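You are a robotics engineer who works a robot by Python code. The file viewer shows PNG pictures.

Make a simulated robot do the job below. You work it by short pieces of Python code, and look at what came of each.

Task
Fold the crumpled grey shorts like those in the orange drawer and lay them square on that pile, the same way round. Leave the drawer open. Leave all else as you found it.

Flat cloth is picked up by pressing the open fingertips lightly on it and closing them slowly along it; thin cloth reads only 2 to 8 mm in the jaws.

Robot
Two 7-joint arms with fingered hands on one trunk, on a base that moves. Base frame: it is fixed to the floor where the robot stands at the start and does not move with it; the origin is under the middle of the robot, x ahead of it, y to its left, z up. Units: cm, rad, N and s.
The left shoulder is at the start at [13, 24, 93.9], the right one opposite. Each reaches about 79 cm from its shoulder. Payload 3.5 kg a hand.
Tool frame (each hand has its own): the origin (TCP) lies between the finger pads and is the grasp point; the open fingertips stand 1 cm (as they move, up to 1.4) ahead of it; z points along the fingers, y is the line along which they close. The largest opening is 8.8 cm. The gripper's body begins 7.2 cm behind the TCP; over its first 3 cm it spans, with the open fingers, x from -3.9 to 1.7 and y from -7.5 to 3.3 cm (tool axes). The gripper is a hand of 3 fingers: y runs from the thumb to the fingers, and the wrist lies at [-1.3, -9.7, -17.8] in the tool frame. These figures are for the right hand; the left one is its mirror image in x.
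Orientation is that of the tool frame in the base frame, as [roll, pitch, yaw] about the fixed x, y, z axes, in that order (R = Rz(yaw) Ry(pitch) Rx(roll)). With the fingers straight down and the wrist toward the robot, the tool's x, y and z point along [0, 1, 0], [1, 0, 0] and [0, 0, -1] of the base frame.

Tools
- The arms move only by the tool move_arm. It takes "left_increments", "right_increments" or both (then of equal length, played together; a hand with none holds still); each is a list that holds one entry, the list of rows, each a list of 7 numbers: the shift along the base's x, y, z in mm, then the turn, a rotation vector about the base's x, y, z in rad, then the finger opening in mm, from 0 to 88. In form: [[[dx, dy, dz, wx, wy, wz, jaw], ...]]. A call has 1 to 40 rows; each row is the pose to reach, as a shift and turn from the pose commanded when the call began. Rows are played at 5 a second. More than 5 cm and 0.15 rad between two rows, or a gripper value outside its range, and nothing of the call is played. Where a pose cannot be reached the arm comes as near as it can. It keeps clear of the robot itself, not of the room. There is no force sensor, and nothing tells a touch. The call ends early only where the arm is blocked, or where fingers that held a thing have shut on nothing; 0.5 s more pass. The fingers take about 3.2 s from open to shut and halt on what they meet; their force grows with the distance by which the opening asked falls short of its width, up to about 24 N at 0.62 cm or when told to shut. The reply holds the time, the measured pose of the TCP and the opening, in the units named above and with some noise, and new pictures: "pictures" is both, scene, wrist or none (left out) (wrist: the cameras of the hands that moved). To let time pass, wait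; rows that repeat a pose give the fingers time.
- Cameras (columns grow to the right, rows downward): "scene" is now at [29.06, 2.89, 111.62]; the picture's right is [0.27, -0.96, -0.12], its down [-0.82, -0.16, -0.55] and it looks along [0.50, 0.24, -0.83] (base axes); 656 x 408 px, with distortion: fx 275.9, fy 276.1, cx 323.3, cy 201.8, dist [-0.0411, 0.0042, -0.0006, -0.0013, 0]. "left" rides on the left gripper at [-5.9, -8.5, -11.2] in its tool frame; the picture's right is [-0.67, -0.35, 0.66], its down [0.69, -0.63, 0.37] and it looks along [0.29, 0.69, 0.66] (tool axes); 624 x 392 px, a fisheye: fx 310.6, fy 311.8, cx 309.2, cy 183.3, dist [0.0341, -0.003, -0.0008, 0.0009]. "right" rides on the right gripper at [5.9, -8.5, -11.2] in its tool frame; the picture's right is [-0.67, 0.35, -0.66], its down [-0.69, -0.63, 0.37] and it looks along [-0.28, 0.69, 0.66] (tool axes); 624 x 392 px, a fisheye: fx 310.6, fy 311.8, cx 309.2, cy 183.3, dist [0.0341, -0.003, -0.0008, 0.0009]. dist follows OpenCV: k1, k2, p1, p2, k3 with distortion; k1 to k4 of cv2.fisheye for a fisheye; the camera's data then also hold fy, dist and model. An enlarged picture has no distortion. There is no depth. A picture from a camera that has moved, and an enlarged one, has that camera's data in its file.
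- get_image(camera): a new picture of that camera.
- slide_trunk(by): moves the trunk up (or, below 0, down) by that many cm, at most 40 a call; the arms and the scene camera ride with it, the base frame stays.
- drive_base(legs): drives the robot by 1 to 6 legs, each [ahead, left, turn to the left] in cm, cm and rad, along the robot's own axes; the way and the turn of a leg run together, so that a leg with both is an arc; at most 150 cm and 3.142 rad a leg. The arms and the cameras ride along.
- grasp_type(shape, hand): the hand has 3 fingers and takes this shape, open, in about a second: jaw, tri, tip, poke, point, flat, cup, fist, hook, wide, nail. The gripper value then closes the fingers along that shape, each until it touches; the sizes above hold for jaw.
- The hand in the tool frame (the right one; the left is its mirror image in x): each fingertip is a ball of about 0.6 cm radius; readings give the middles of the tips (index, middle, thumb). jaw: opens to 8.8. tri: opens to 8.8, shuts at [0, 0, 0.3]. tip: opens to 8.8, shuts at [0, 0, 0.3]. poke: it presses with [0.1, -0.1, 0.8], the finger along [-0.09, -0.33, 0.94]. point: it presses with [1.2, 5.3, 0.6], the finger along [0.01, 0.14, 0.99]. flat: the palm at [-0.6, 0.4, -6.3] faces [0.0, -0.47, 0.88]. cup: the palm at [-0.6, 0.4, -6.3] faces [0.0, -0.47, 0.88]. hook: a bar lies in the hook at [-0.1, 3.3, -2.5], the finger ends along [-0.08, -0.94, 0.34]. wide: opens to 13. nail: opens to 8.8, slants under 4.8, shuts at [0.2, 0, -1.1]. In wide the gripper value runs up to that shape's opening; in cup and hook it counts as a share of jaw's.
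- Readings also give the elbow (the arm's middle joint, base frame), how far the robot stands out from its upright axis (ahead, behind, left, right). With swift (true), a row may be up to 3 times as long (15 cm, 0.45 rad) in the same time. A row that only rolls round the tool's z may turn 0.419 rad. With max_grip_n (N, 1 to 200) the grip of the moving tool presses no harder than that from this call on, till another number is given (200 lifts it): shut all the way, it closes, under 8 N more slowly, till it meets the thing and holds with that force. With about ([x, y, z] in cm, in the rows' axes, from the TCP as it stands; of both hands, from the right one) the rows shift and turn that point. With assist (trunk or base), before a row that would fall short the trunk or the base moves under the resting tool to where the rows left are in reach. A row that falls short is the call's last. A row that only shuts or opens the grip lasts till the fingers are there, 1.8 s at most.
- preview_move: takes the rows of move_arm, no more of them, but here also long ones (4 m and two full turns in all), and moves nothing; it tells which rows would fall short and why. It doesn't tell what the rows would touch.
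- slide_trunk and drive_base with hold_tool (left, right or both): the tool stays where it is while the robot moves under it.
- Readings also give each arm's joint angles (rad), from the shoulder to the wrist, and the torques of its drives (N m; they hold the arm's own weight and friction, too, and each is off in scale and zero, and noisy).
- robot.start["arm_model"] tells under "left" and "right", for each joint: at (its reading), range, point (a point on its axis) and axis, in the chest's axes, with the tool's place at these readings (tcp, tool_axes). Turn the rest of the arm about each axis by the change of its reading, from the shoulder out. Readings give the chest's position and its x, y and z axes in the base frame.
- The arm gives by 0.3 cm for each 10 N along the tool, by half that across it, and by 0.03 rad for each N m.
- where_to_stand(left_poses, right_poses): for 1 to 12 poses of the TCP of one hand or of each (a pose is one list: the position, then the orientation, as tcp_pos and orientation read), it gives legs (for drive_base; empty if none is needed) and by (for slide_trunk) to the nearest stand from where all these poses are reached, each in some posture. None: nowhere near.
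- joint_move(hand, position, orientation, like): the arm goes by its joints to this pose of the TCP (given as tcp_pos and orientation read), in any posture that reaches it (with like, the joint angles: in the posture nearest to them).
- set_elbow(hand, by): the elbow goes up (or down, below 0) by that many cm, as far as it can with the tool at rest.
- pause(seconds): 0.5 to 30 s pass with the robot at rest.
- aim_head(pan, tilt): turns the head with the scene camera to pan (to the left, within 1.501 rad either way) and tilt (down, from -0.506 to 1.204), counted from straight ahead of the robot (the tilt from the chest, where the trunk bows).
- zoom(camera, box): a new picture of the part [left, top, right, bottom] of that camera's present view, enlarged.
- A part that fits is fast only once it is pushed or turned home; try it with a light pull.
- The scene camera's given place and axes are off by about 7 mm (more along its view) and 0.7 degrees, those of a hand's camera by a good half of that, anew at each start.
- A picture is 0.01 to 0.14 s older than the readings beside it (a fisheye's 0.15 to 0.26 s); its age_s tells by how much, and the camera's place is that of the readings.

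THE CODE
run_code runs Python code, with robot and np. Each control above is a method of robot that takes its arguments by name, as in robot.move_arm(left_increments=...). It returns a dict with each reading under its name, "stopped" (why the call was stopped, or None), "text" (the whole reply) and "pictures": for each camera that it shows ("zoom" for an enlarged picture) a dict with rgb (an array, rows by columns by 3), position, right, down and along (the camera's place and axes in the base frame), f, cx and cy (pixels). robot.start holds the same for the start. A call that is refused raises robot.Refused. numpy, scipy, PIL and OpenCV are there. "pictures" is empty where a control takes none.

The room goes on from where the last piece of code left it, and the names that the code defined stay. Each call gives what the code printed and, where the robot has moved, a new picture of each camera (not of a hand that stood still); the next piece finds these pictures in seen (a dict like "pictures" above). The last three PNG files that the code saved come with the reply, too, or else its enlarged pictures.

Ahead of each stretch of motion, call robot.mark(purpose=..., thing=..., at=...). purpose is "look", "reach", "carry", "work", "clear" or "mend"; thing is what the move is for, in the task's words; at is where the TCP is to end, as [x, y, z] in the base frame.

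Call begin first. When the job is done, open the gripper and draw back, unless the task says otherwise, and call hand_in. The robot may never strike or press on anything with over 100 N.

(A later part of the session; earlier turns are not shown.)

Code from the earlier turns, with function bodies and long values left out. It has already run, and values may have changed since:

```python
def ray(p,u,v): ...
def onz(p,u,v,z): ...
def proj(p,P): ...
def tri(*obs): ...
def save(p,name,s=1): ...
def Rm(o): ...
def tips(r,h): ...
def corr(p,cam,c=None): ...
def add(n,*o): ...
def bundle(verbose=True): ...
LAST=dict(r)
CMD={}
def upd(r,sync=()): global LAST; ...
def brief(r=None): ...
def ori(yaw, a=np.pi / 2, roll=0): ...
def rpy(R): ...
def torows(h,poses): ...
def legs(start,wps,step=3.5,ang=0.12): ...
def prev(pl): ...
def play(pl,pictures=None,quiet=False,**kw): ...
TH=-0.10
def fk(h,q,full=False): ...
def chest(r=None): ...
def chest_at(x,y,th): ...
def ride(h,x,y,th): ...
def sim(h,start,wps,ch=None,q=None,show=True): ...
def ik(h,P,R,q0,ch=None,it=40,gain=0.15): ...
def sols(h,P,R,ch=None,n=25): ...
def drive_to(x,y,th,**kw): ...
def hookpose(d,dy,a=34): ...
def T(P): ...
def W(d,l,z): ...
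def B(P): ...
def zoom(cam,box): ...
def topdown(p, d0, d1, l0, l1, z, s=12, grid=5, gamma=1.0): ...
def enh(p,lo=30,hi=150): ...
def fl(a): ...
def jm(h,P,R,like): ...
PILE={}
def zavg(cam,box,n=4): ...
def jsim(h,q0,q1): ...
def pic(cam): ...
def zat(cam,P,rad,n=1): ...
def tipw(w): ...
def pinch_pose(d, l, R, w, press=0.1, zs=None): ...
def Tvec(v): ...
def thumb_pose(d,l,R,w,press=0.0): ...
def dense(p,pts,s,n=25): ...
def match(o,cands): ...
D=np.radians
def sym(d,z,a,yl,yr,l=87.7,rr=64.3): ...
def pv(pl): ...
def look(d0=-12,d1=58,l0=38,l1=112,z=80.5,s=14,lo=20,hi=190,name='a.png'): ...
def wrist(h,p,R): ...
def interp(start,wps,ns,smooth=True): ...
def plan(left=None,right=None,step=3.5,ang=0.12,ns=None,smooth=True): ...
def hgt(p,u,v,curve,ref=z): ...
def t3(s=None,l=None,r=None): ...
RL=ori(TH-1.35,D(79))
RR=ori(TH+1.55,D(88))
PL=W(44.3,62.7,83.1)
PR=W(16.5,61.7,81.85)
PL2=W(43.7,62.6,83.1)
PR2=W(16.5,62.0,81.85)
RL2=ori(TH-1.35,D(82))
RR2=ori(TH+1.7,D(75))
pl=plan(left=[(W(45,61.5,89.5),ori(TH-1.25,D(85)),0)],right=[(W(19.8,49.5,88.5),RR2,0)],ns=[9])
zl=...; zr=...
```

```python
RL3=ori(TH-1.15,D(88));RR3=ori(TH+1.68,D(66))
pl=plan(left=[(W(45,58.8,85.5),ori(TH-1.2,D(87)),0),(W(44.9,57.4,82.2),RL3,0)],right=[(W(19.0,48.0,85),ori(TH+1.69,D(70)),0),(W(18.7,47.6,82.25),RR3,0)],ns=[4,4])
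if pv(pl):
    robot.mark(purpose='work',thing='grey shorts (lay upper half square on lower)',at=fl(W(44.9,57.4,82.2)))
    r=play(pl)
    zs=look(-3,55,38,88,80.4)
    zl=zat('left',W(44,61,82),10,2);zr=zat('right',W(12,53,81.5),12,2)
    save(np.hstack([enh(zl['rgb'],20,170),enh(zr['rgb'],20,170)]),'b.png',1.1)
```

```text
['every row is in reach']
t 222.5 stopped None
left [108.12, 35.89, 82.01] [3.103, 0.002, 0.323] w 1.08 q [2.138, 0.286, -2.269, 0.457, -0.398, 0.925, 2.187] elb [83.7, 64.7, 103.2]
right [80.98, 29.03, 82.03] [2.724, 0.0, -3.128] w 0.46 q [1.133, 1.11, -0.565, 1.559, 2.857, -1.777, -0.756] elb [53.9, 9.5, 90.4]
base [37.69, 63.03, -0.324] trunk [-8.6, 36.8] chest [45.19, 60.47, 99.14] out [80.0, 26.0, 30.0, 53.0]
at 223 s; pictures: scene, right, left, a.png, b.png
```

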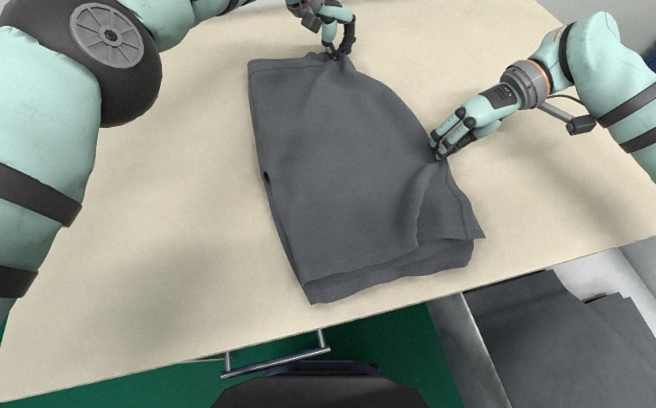

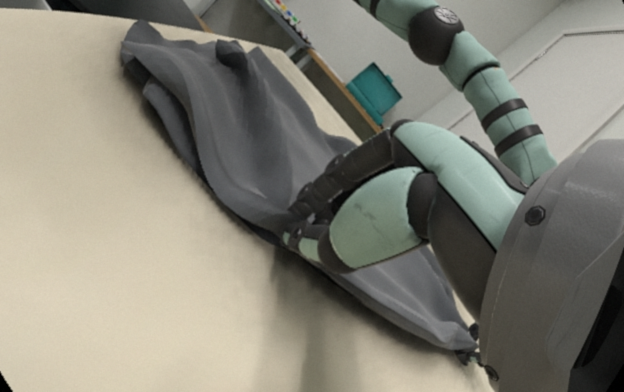

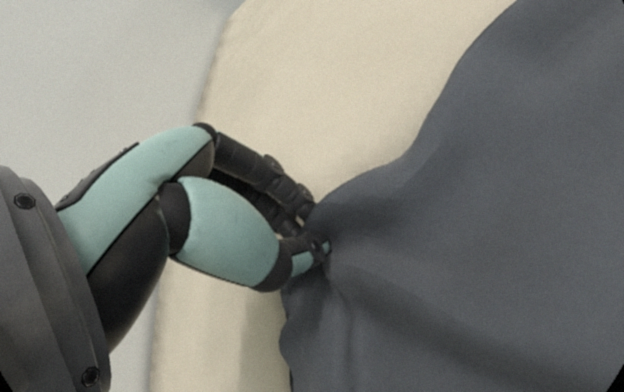

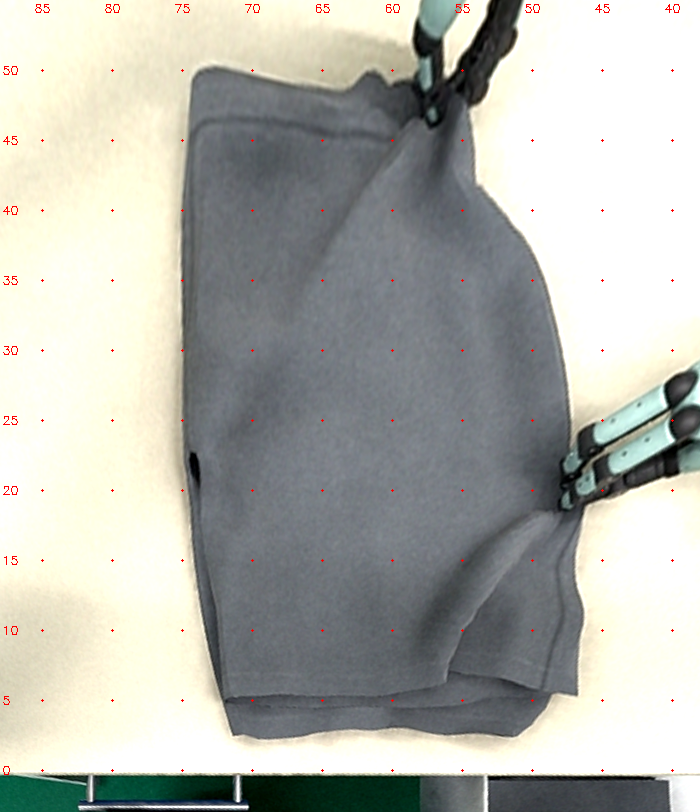

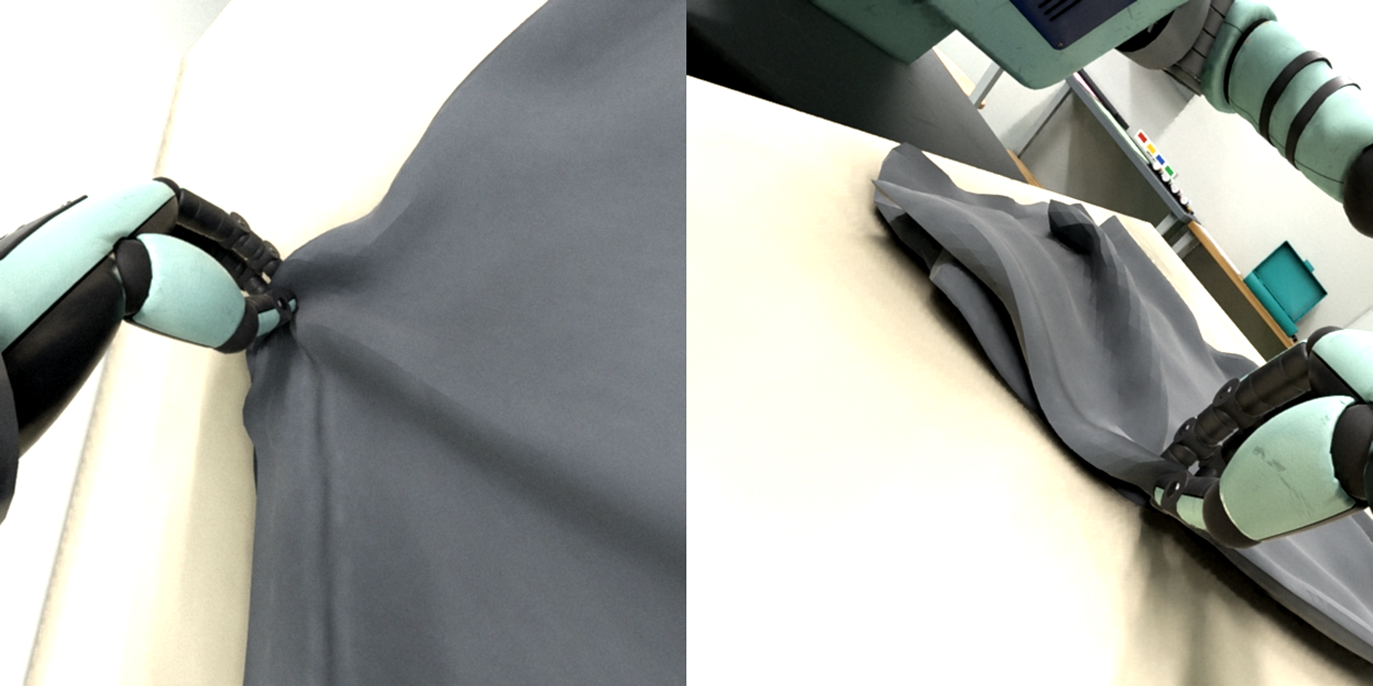

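```python
RL4=ori(TH-1.15,D(80))
pl=plan(left=[(W(45.2,56.2,82.35),ori(TH-1.15,D(84)),26),(W(45.4,54.6,82.6),RL4,34),(W(44.6,54.2,86),ori(TH-1.1,D(76)),40),(W(36,62,93),ori(TH-0.75,D(80)),55)],
        right=[(W(18.7,47.2,82.75),RR3,22),(W(18.7,45.6,83.3),RR3,30),(W(18.4,44.5,87),ori(TH+1.6,D(68)),38),(W(16,43,93),ori(TH+1.1,D(78)),55)],ns=[5,3,3,5])
if pv(pl):
    robot.mark(purpose='clear',thing='grey shorts',at=fl(W(36,62,93)))
    r=play(pl)
    zs=look(-3,55,38,88,80.4)
    zl=zat('left',W(44,61,82),12,2);zr=zat('right',W(20,53,81.5),20,2)
    save(np.hstack([enh(zl['rgb'],20,170),enh(zr['rgb'],20,170)]),'b.png',1.1)
    zb=zat('scene',W(43,62,81),13,4);save(enh(zb['rgb'],20,150),'c.png',1.5)
```

```text
['left hand would fall short: row 16 (row 16: joint 3, 7 at its end (1 is at the shoulder); short by 1.6 cm and 0.07 rad; another posture of the arm reaches the last pose; with assist the robot looks for a place from which the rows are in reach)']
at 223 s; pictures: scene
```

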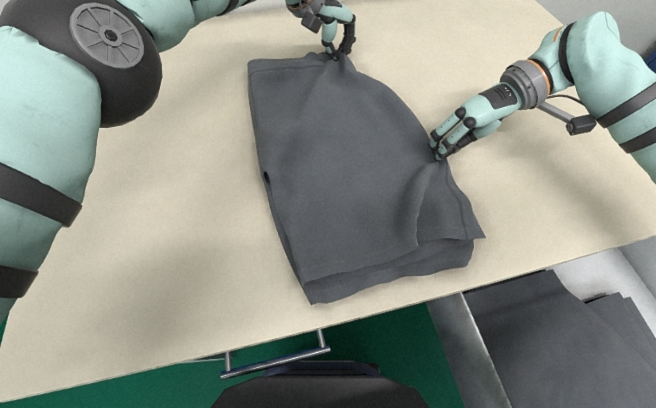

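```python
RL4=ori(TH-1.15,D(80))
pl=plan(left=[(W(45.2,56.2,82.35),ori(TH-1.15,D(84)),26),(W(45.4,54.6,82.6),RL4,34),(W(44.6,54.2,86),ori(TH-1.15,D(76)),40),(W(40,60,95),ori(TH-1.15,D(74)),55)],
        right=[(W(18.7,47.2,82.75),RR3,22),(W(18.7,45.6,83.3),RR3,30),(W(18.4,44.5,87),ori(TH+1.6,D(68)),38),(W(16,43,93),ori(TH+1.1,D(78)),55)],ns=[5,3,3,5])
if pv(pl):
    robot.mark(purpose='clear',thing='grey shorts',at=fl(W(40,60,95)))
    r=play(pl)
    zs=look(-3,55,38,88,80.4)
    zl=zat('left',W(44,61,82),12,2);zr=zat('right',W(20,53,81.5),20,2)
    save(np.hstack([enh(zl['rgb'],20,170),enh(zr['rgb'],20,170)]),'b.png',1.1)
    zb=zat('scene',W(43,62,81),13,4);save(enh(zb['rgb'],20,150),'c.png',1.5)
```

```text
['every row is in reach']
t 226.9 stopped None
left [103.37, 39.24, 94.81] [2.862, -0.002, 0.325] w 5.35 q [2.485, 0.744, -2.166, 1.278, -0.389, 0.443, 2.431] elb [83.3, 76.1, 116.4]
right [77.79, 24.77, 92.9] [2.932, -0.002, 2.578] w 5.41 q [0.99, 1.41, -0.164, 1.913, 2.553, -1.539, -0.141] elb [46.3, 6.5, 96.4]
base [37.69, 63.03, -0.324] trunk [-8.6, 36.8] chest [45.14, 60.49, 99.21] out [74.0, 26.0, 34.0, 58.0]
at 227 s; pictures: scene, right, left, a.png, b.png, c.png
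```

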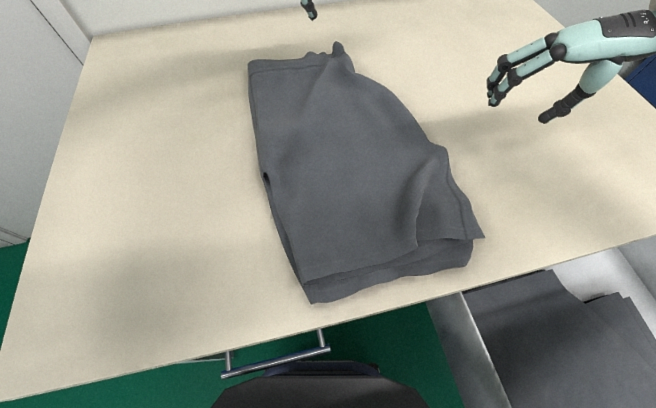

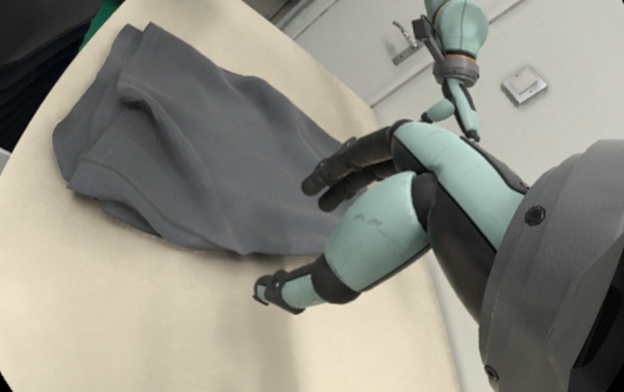

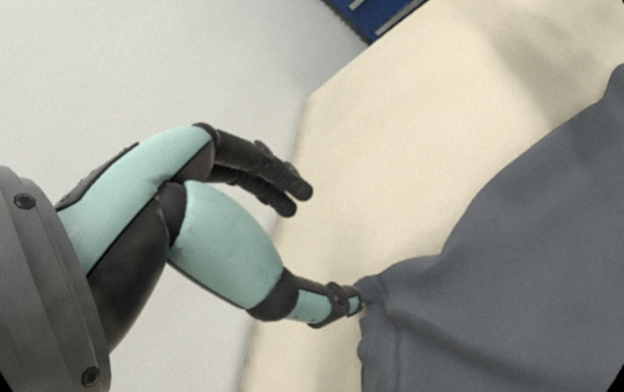

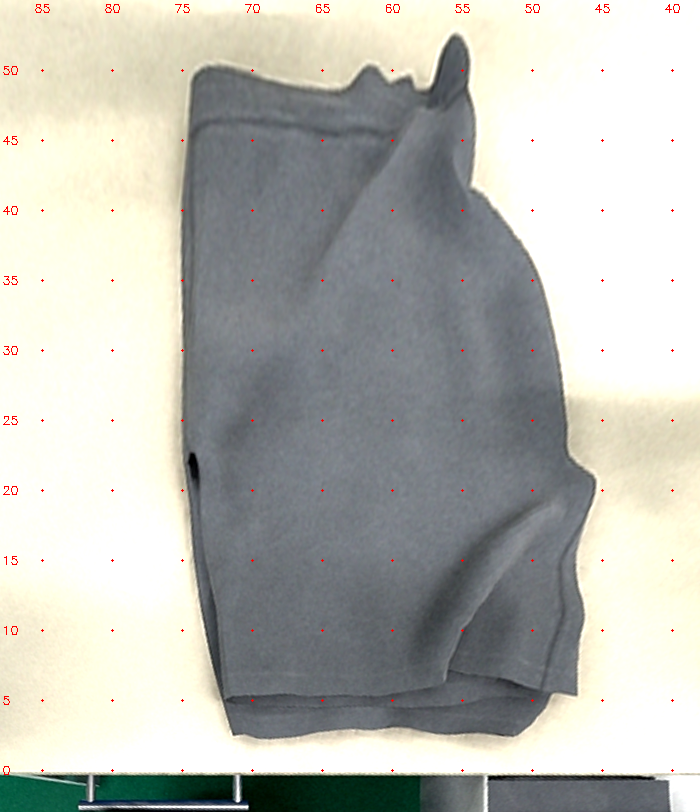

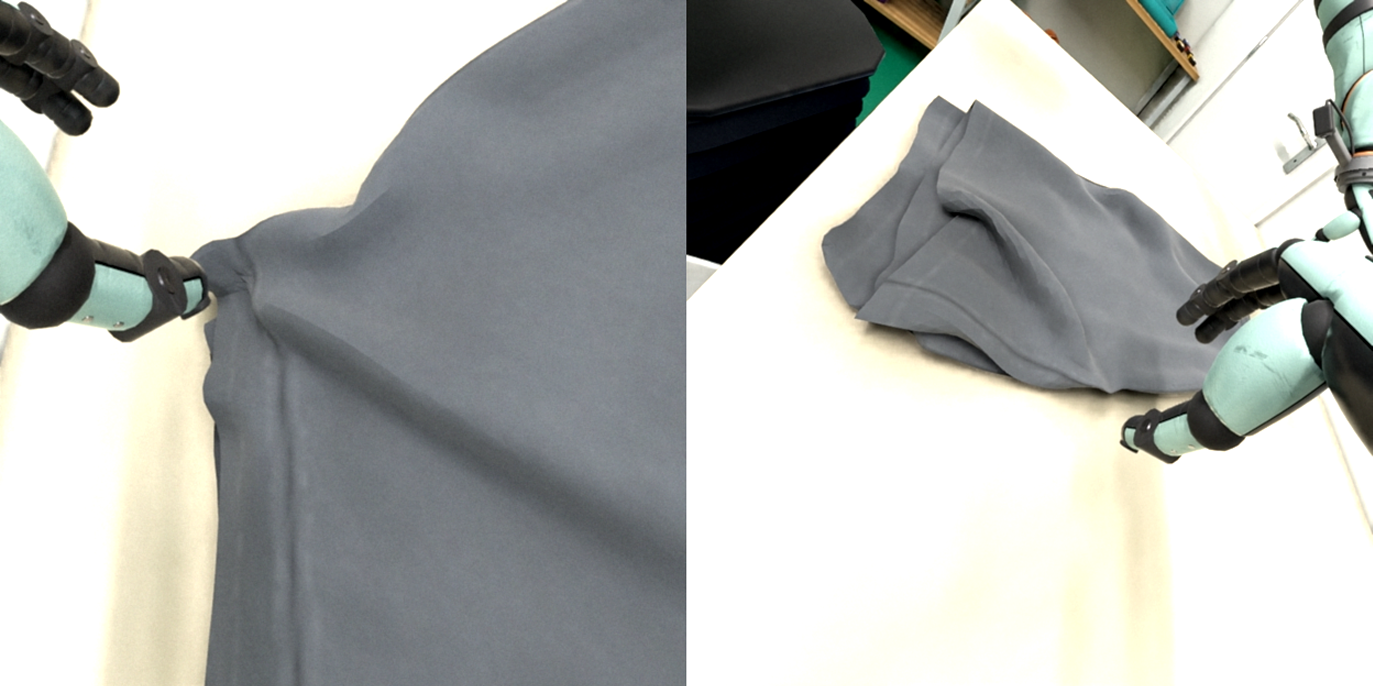

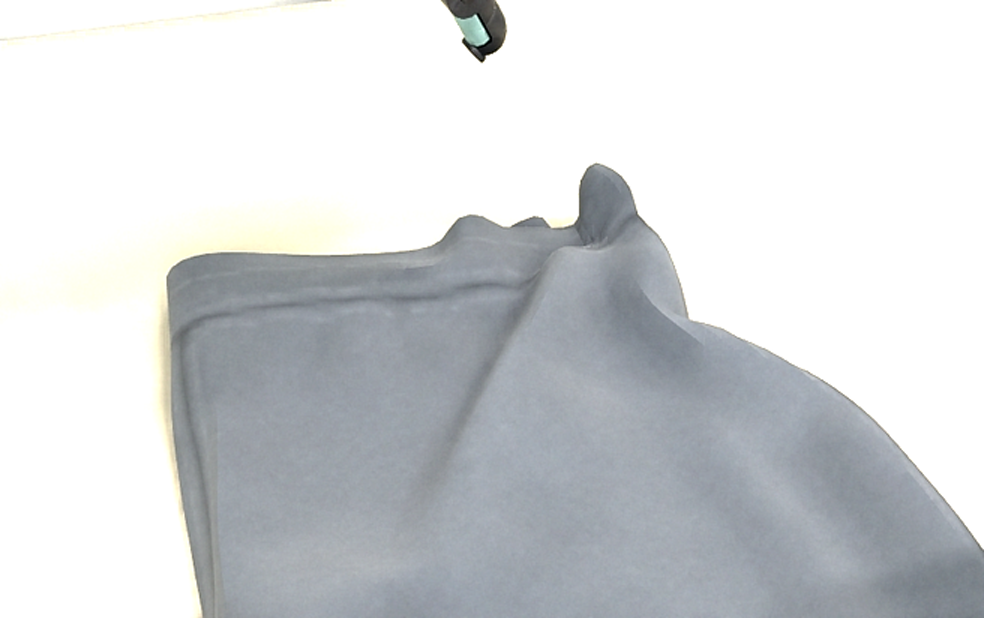

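```python
print(LAST['left_fingertips'],LAST['right_fingertips'])
def spread(pin,yaw,a,w,z,side):
    # pin=(d,l) of the fixed tip; side=+1: thumb is fixed, -1: fingers are fixed
    h=tipw(w)*np.sin(D(a));return (W(pin[0]+side*h*np.cos(yaw),pin[1]+side*h*np.sin(yaw),z),ori(TH+yaw,D(a)),w)
for yl,al in[(-1.15,90),(-1.05,90),(-1.05,88),(-0.95,90)]:
    Lw=[spread((44.6,60.7),yl,al,10,85,1),spread((44.6,60.7),yl,al,10,81.45,1),spread((44.6,60.7),yl,al,52,81.3,1),spread((44.6,60.7),yl,al-4,52,86,1)]
    print(yl,al,T(Lw[2][0]),end=' ');pv(plan(left=Lw))
for yr in(1.4,1.3):
    Rw=[spread((9.5,60.3),yr,90,56,86,-1),spread((9.5,60.3),yr,90,56,81.5,-1),spread((9.5,60.3),yr,90,88,81.35,-1),spread((9.5,60.3),yr,90,88,86,-1)]
    print(yr,T(Rw[2][0]),end=' ');pv(plan(right=Rw))
```

```text
[[-0.51, 3.27, 0.36], [0.92, 3.39, 0.41], [-0.01, -3.37, 0.21]] [[0.52, 3.29, 0.26], [-1.01, 3.44, 0.28], [-0.04, -3.34, 0.14]]
-1.15 90 [45.91 57.78 81.3 ] ['left hand would fall short: row 7, 8 (row 7: the arm is stretched; short by 1.0 cm and 0.0 rad; another posture of the arm reaches the last pose; with assist the robot looks for a place from which the rows are in reach)']
-1.05 90 [46.19 57.92 81.3 ] ['left hand would fall short: row 7 (row 7: the arm is stretched; short by 0.4 cm and 0.0 rad; another posture of the arm reaches the last pose; with assist the robot looks for a place from which the rows are in reach)']
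-1.05 88 [46.19 57.93 81.3 ] ['every row is in reach']
-0.95 90 [46.46 58.1  81.3 ] ['every row is in reach']
1.4 [ 8.65 55.37 81.35] ['every row is in reach']
1.3 [ 8.16 55.48 81.35] ['every row is in reach']
at 227 s; pictures: scene
```

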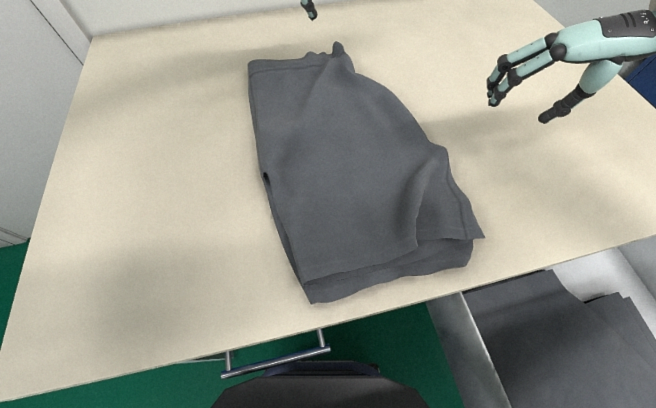

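```python
pL=(44.3,60.7);pR=(9.5,60.2)
Lw=[spread(pL,-1.05,88,10,85,1),spread(pL,-1.05,88,10,81.5,1)]
Rw=[spread(pR,1.35,90,55,86,-1),spread(pR,1.35,90,55,81.5,-1)]
pl=plan(left=Lw,right=Rw,ns=[8,4])
if pv(pl):
    robot.mark(purpose='reach',thing='grey shorts (band corner and hem pleat)',at=fl(Lw[1][0]))
    r=play(pl,quiet=True)
    Lw=[spread(pL,-1.05,88,50,81.25,1),spread(pL,-1.05,88,50,81.2,1),spread((43.5,61),-1.05,84,52,86,1),(W(38,63,95),ori(TH-1.1,D(76)),60)]
    Rw=[spread(pR,1.35,90,88,81.35,-1),spread(pR,1.35,90,88,81.35,-1),spread(pR,1.35,90,88,86,-1),(W(15,50,93),ori(TH+0.8,D(88)),70)]
    pl=plan(left=Lw,right=Rw,ns=[9,1,3,5],smooth=False)
    if pv(pl):
        robot.mark(purpose='work',thing='grey shorts (smooth flat)',at=fl(Lw[1][0]))
        r=play(pl)
    zs=look(-3,55,38,88,80.4)
    zl=zat('left',W(44,61,82),12,2);zr=zat('right',W(15,56,81.5),16,2)
    save(np.hstack([enh(zl['rgb'],20,170),enh(zr['rgb'],20,170)]),'b.png',1.1)
    zb=zat('scene',W(43,62,81),13,4);save(enh(zb['rgb'],20,150),'c.png',1.5)
```

```text
['every row is in reach']
['every row is in reach']
t 234.1 stopped None
left [101.69, 42.36, 94.74] [2.897, 0.0, 0.374] w 6.01 q [2.602, 0.812, -2.276, 1.461, -0.396, 0.365, 2.548] elb [81.8, 78.3, 119.0]
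right [77.51, 31.76, 92.89] [3.101, -0.002, 2.276] w 7.26 q [1.332, 1.436, -0.468, 2.194, 2.199, -1.456, 0.522] elb [49.5, 7.0, 100.4]
base [37.69, 63.03, -0.324] trunk [-8.6, 36.8] chest [45.2, 60.48, 99.11] out [72.0, 26.0, 36.0, 56.0]
at 234 s; pictures: scene, right, left, a.png, b.png, c.png
```

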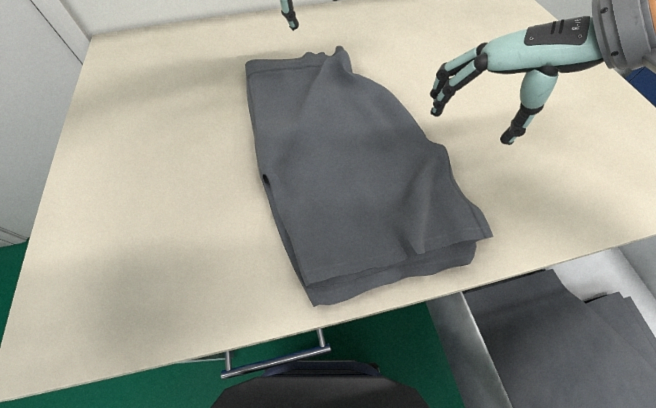

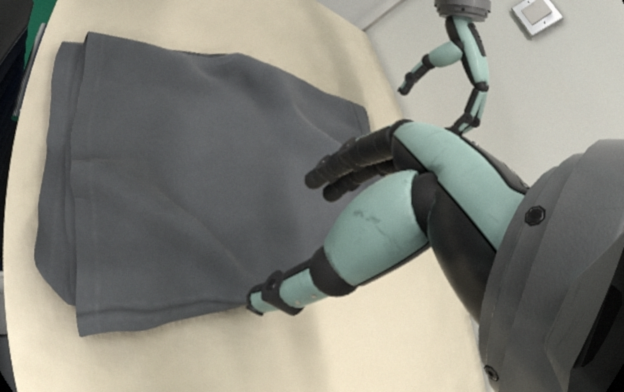

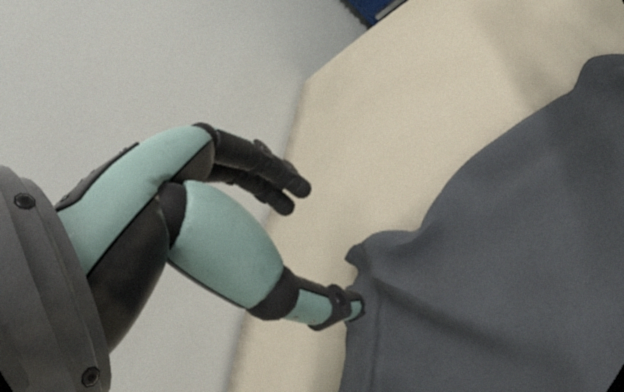

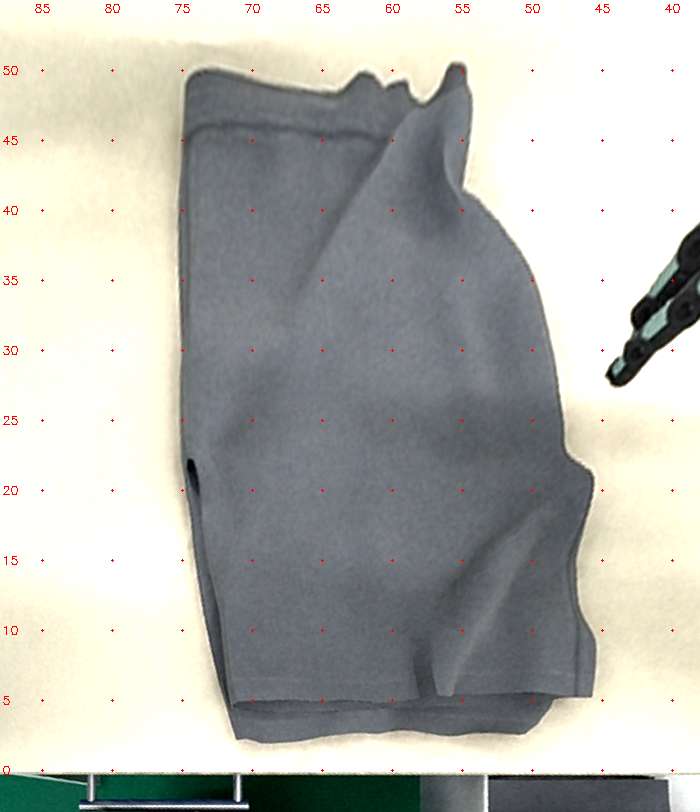

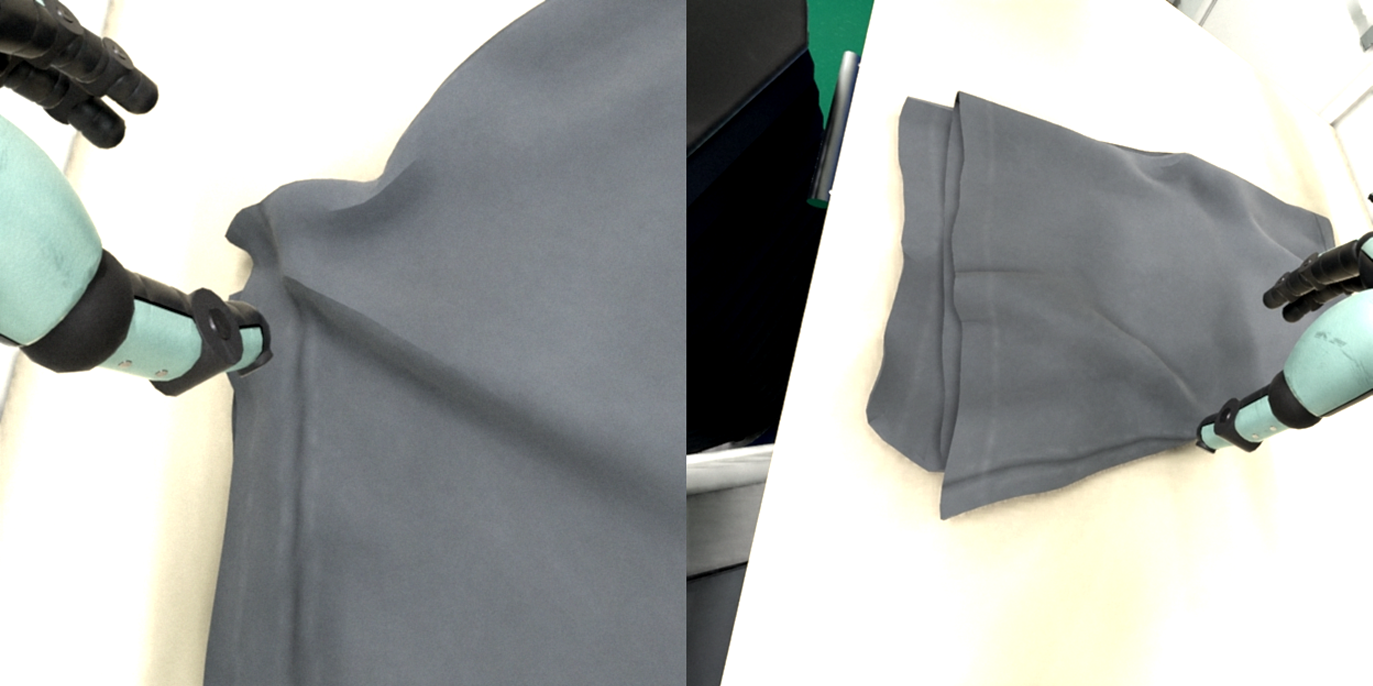

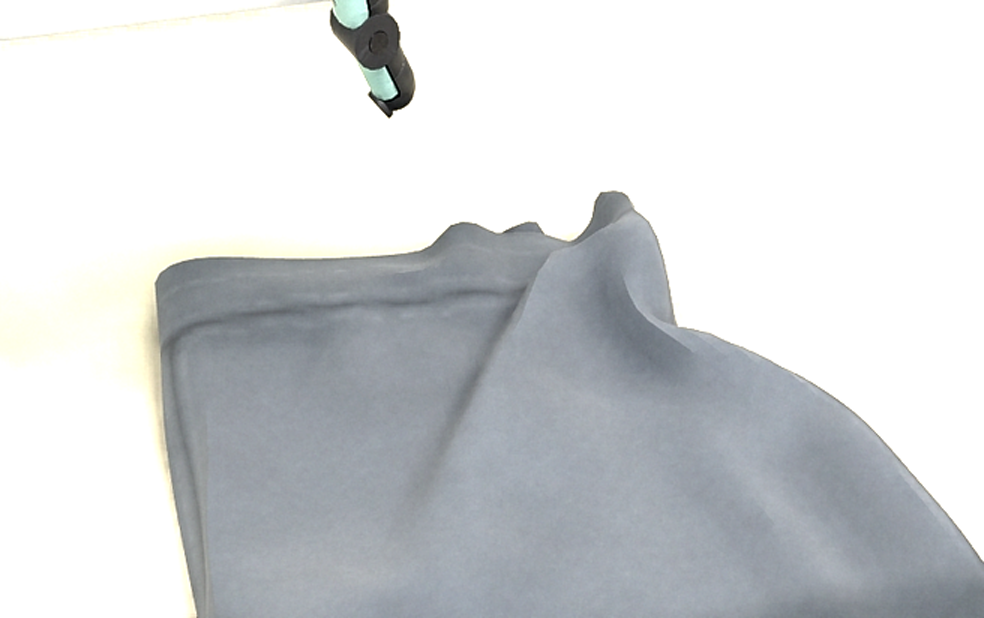

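```python
print('start base in table frame',T(np.array([0,0,0.])))
pL_=pic('left');pR_=pic('right')
ims=[enh(topdown(p,0,54,42,80,80.8,s=13),20,170) for p in (zs,pL_,pR_)]
save(np.hstack(ims),'a.png',1)
RL=ori(TH-0.15,D(90));RR=ori(TH+0.15,D(90))
S=sols('left',W(22.4,71.6,88),RL)
print('right');q=sim('right',CMD['right'],[(W(22.4,52.3,88),RR,66),(W(22.4,52.3,81.3),RR,66),(W(22.4,52.3,95),RR,66),(W(22.4,52.3,109),ori(TH+0.15,D(75)),66)])
print(PILE)
```

```text
start base in table frame [-58.85  10.61   0.  ]
[ 2.38  0.98 -1.72  2.2  -2.32  1.59 -1.74] elbow [ 84.41  82.58 115.09]
[ 1.6   0.73 -0.8   2.19  2.83  2.79 -2.85] elbow [88.17 80.54 94.53]
[ 2.18  0.98 -1.48  2.2   1.8  -1.81  2.38] elbow [ 86.38  83.2  110.7 ]
right
[85.   33.37 88.  ] err 0.00 q [ 1.62  1.21 -0.93  2.14  1.68 -1.62  1.43] elbow [ 57.53   9.74 100.54] wrist [ 75.4   31.62 105.79]
[85.   33.37 81.3 ] err 0.00 q [ 1.48  1.18 -0.98  2.17  1.46 -1.51  1.43] elbow [57.12  9.56 96.94] wrist [75.4  31.62 99.09]
[85.   33.37 95.  ] err 0.00 q [ 1.84  1.25 -0.96  2.06  1.89 -1.67  1.41] elbow [ 57.49  10.4  105.4 ] wrist [ 75.4   31.62 112.79]
[ 85.    33.37 109.  ] err 0.00 q [ 2.08  1.31 -0.88  1.98  1.96 -1.69  1.38] elbow [ 55.63  11.08 110.55] wrist [ 71.13  31.4  123.68]
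{'waistL': array([ 1.07, 46.37, 64.61]), 'waistR': array([-0.02, 27.29, 65.71]), 'legIn': array([-5.69, 16.67, 63.88]), 'legOut': array([-6.57, 14.37, 62.91]), 'foldR': array([-26.2 ,  17.82,  64.6 ]), 'foldL': array([-26.2 ,  45.72,  65.26]), 'lowL': array([-25.04,  46.91,  64.03]), 'floorBR': array([ 6.01,  7.55, 61.29])}
at 234 s; pictures: a.png
```

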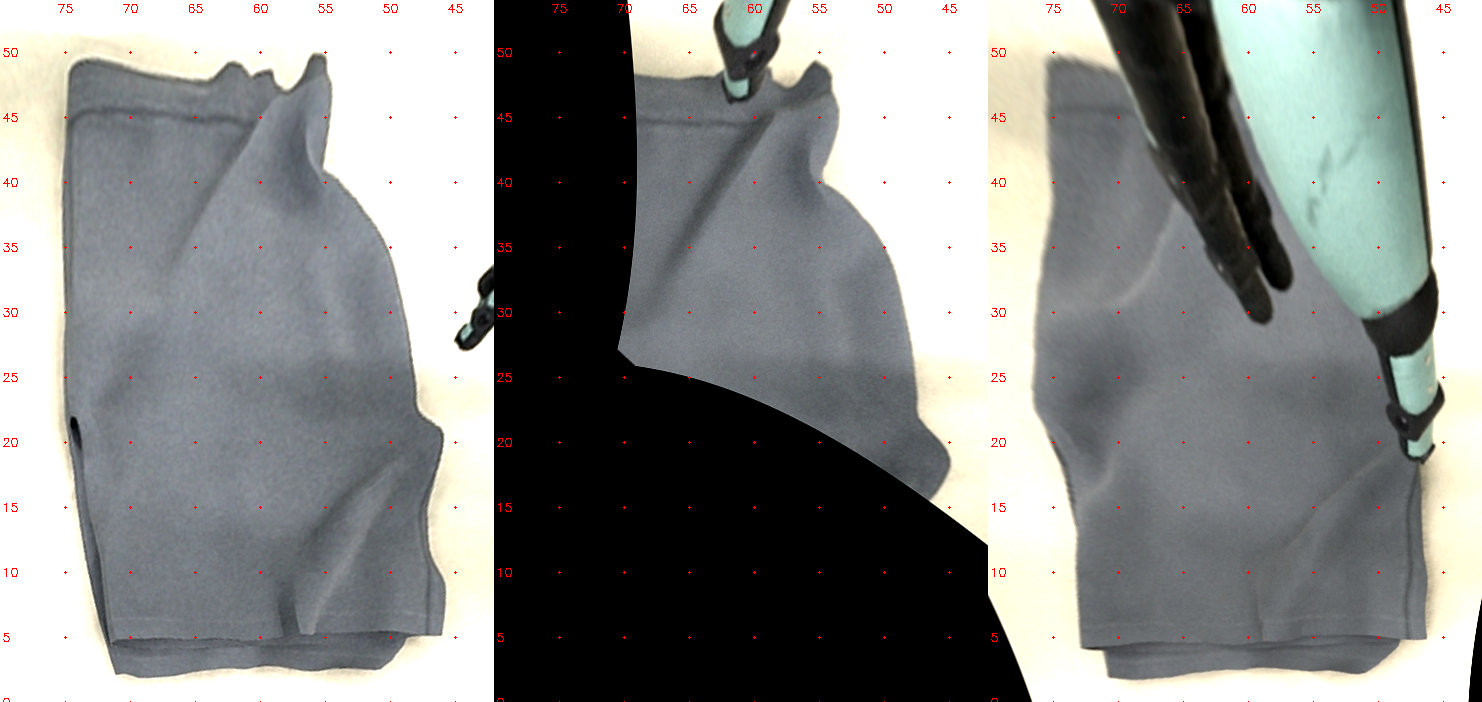

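```python
qL0=np.array(LAST['left_joint angles'])
qT,e=ik('left',W(22.3,71.6,90),RL,S[2]);print(qT,e)
jsim('left',qL0,qT)
print('lift');sim('left',[W(22.3,71.6,90),RL,66],[(W(22.3,71.6,81.3),RL,66),(W(22.3,71.6,95),RL,66),(W(22.3,71.6,109),ori(TH-0.15,D(70)),66)],q=qT)
P0=W(-69,34,0);ch=chest_at(P0[0],P0[1],TH)
for h,l,yw,q in(('left',43.2,-0.15,qT),('right',23.9,0.15,np.array([1.62,1.21,-0.93,2.14,1.68,-1.62,1.43]))):
    print(h);R1=ori(TH+yw,D(75));R2=ori(TH+yw,D(88))
    sim(h,[W(-18,l,109),R1,0],[(W(-18,l,108),R1,0),(W(-3,l,100),R1,0),(W(-2,l,92),R1,0),(W(-14,l,80),ori(TH+yw,D(82)),0),(W(-26.5,l,68),R2,0)],ch=ch,q=q)
```

```text
[ 2.23  1.   -1.48  2.19  1.86 -1.81  2.36] 1.6672778740239913e-07
0.0 [37.68 62.99 95.16] wrist [ 32.5   75.76 110.06] elbow [ 14.77  96.51 119.04]
0.12 [35.97 58.8  96.94] wrist [ 30.36  74.53 108.48] elbow [ 15.42  97.09 118.14]
0.25 [35.16 56.73 98.55] wrist [ 28.    73.54 107.38] elbow [ 16.01  97.71 117.25]
0.38 [34.8  56.5  99.07] wrist [ 25.51  72.84 106.72] elbow [ 16.53  98.37 116.36]
0.5 [34.18 57.71 98.18] wrist [ 22.95  72.45 106.45] elbow [ 16.99  99.07 115.48]
0.62 [32.68 60.03 96.14] wrist [ 20.37  72.4  106.5 ] elbow [ 17.39  99.81 114.6 ]
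0.75 [30.   63.22 93.62] wrist [ 17.82  72.7  106.8 ] elbow [ 17.72 100.58 113.75]
0.88 [26.35 67.13 91.38] wrist [ 15.33  73.34 107.25] elbow [ 17.99 101.38 112.9 ]
1.0 [22.31 71.6  90.  ] wrist [ 12.92  74.3  107.79] elbow [ 18.2  102.22 112.07]
lift
[86.83 52.58 81.3 ] err 0.00 q [ 2.05  0.92 -1.57  2.23  1.59 -1.77  2.47] elbow [ 87.65  82.06 106.82] wrist [77.76 56.21 99.09]
[86.83 52.58 95.  ] err 0.00 q [ 2.35  1.03 -1.46  2.13  2.   -1.83  2.28] elbow [ 84.31  84.1  114.96] wrist [ 77.76  56.21 112.79]
[ 86.83  52.58 109.  ] err 0.00 q [ 2.61  1.06 -1.38  2.08  2.04 -2.03  2.3 ] elbow [ 80.27  85.14 120.48] wrist [ 72.44  57.57 122.41]
left
[ 43.9   28.35 108.  ] err 0.00 q [ 2.39  1.25 -1.2   2.11  1.98 -1.82  1.87] elbow [ 29.24  60.94 115.98] wrist [ 30.69  33.03 122.68]
[ 58.82  26.85 100.  ] err 0.00 q [ 2.03  1.05 -1.15  1.73  1.54 -1.55  1.52] elbow [ 35.15  57.44 107.95] wrist [ 45.62  31.54 114.68]
[59.82 26.75 92.  ] err 0.00 q [ 1.86  1.02 -1.18  1.78  1.33 -1.45  1.56] elbow [ 35.92  57.92 103.49] wrist [ 46.61  31.44 106.68]
[47.88 27.95 80.  ] err 0.00 q [ 1.65  1.07 -1.26  2.21  1.21 -1.64  1.97] elbow [34.82 60.76 98.55] wrist [36.5  32.17 96.27]
[35.44 29.19 68.  ] err 0.00 q [ 1.27  0.93 -1.36  2.44  0.97 -1.94  2.27] elbow [32.28 60.88 87.64] wrist [25.77 32.98 85.44]
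right
[ 41.97   9.14 108.  ] err 0.00 q [ 2.21  1.2  -0.97  2.1   2.01 -1.99  1.91] elbow [ 23.1  -19.39 112.96] wrist [ 28.09   7.18 122.67]
[ 56.89   7.64 100.  ] err 0.00 q [ 1.94  1.02 -1.02  1.72  1.53 -1.63  1.5 ] elbow [ 28.01 -17.15 105.79] wrist [ 43.02   5.68 114.68]
[57.89  7.54 92.  ] err 0.00 q [ 1.78  1.   -1.07  1.78  1.32 -1.51  1.53] elbow [ 28.23 -17.87 101.57] wrist [ 44.02   5.58 106.68]
[45.95  8.74 80.  ] err 0.00 q [ 1.58  1.07 -1.18  2.21  1.22 -1.67  1.92] elbow [ 25.98 -20.71  97.05] wrist [33.96  6.88 96.27]
[33.51  9.99 68.  ] err 0.00 q [ 1.22  0.95 -1.32  2.44  0.96 -1.94  2.22] elbow [ 23.   -20.47  86.92] wrist [23.29  8.22 85.44]
at 234 s; pictures: none, as the robot has not moved
```

```python
FD=22.3;FL_,FR_=71.5,52.2
robot.mark(purpose='reach',thing='grey shorts (crosswise fold line)',at=fl(W(FD,FL_,81.3)))
r=jm('left',W(FD,FL_,90),RL,qT)
pl=plan(left=[(W(FD,FL_,85),RL,68),(W(FD,FL_,81.3),RL,68)],right=[(W(FD,FR_,85),RR,68),(W(FD,FR_,81.3),RR,68)],ns=[7,4])
if pv(pl):
    r=play(pl)
    zl=zat('left',W(FD,FL_,81),8,2);zr=zat('right',W(FD,FR_,81),8,2)
    save(np.hstack([enh(zl['rgb'],20,170),enh(zr['rgb'],20,170)]),'b.png',1.1)
    print([np.round(T(p),2) for p in tips(r,'left')],[np.round(T(p),2) for p in tips(r,'right')])
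```

```text
t 236.8 stopped None
left [86.78, 52.56, 90.09] [-3.14, -0.002, 1.319] w 6.01 q [2.26, 0.997, -1.491, 2.199, 1.873, -1.808, 2.367] elb [85.5, 83.6, 112.7]
right [77.49, 31.8, 92.92] [3.101, 0.0, 2.276] w 6.93 q [1.318, 1.424, -0.447, 2.192, 2.197, -1.473, 0.531] elb [49.6, 7.0, 100.0]
base [37.69, 63.03, -0.324] trunk [-8.6, 36.8] chest [45.17, 60.52, 99.14] out [56.0, 26.0, 41.0, 56.0]
['every row is in reach']
t 239.3 stopped None
left [86.73, 52.62, 81.46] [3.14, 0.0, 1.321] w 6.82 q [2.086, 0.92, -1.592, 2.239, 1.6, -1.766, 2.484] elb [87.4, 82.0, 107.7]
right [84.97, 33.32, 81.32] [3.136, 0.0, 1.623] w 6.75 q [1.386, 1.148, -0.869, 2.18, 1.464, -1.587, 1.424] elb [56.8, 9.8, 95.2]
base [37.69, 63.03, -0.324] trunk [-8.6, 36.8] chest [45.11, 60.58, 99.19] out [61.0, 26.0, 40.0, 51.0]
[array([26.  , 70.57, 80.96]), array([26.26, 72.1 , 81.14]), array([18.14, 72.27, 81.16])] [array([26.26, 53.33, 81.01]), array([26.46, 52.01, 81.09]), array([18.31, 51.68, 81.01])]
at 239 s; pictures: scene, right, left, b.png
```

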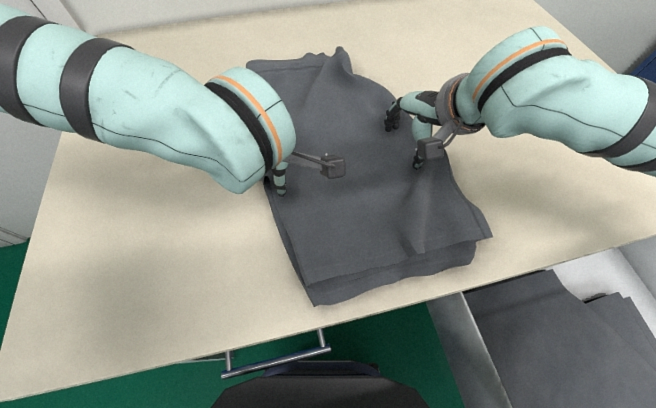

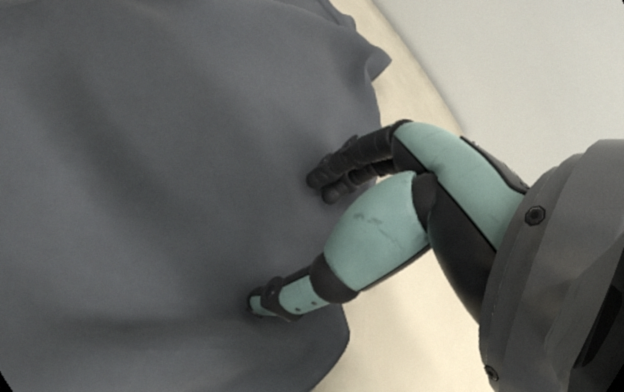

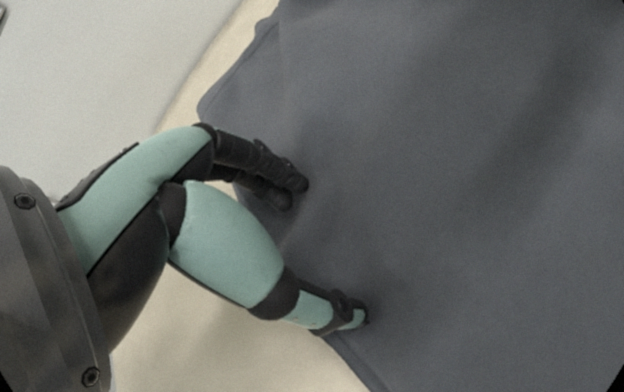

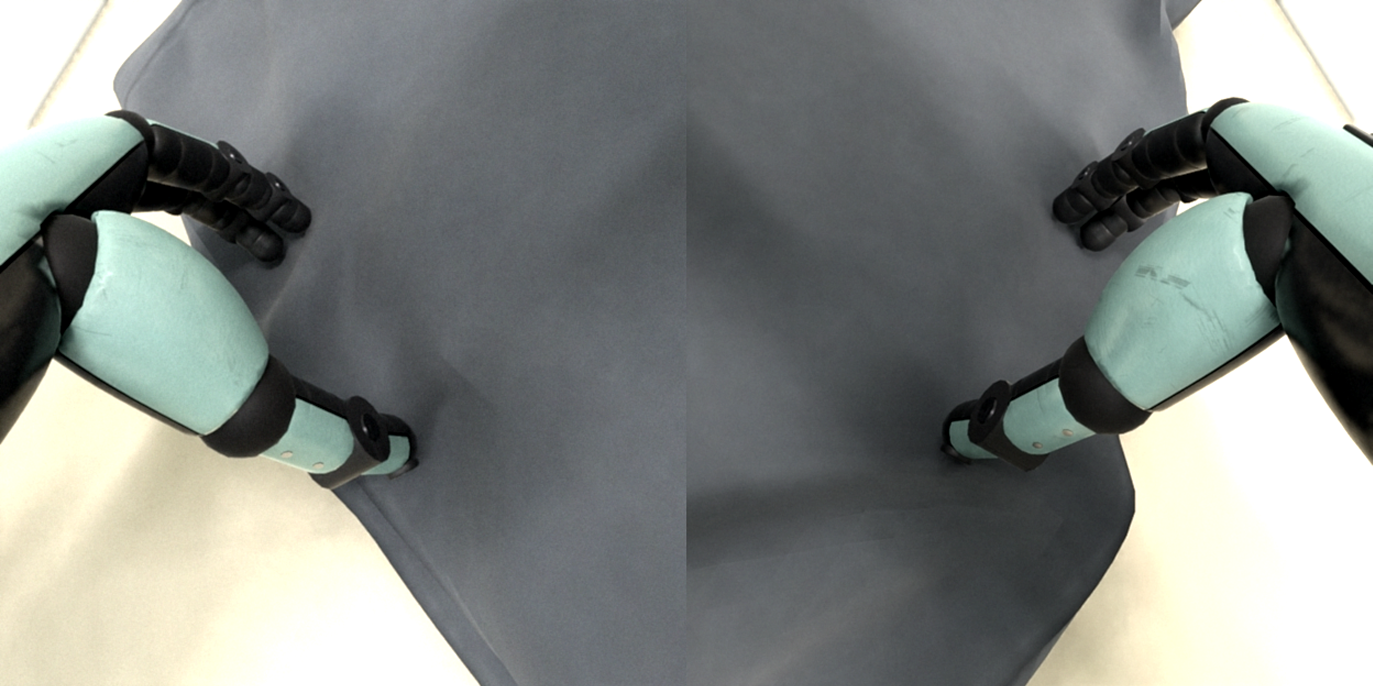

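```python
pl=plan(left=[(W(FD,FL_-0.1,81.25),RL,0),(W(FD,FL_-0.1,81.25),RL,0)],right=[(W(FD,FR_,81.2),RR,0),(W(FD,FR_,81.2),RR,0)],ns=[17,1],smooth=False)
robot.mark(purpose='reach',thing='grey shorts (pinch at the crosswise fold line)',at=fl(W(FD,FL_,81.25)))
r=play(pl,max_grip_n=18)
zl=zat('left',W(FD,FL_,81),8,2);zr=zat('right',W(FD,FR_,81),8,2)
save(np.hstack([enh(zl['rgb'],20,170),enh(zr['rgb'],20,170)]),'b.png',1.1)
zs=look(-3,55,38,88,80.4)
```

```text
t 246.0 stopped None
left [86.77, 52.54, 81.55] [3.14, 0.0, 1.321] w 0.99 q [2.086, 0.918, -1.59, 2.234, 1.6, -1.765, 2.478] elb [87.4, 82.0, 107.7]
right [84.95, 33.35, 81.34] [3.135, 0.0, 1.623] w 1.14 q [1.384, 1.148, -0.867, 2.18, 1.461, -1.585, 1.424] elb [56.8, 9.8, 95.1]
base [37.69, 63.03, -0.324] trunk [-8.6, 36.8] chest [45.06, 60.61, 99.19] out [59.0, 26.0, 40.0, 51.0]
at 246 s; pictures: scene, right, left, b.png, a.png
```

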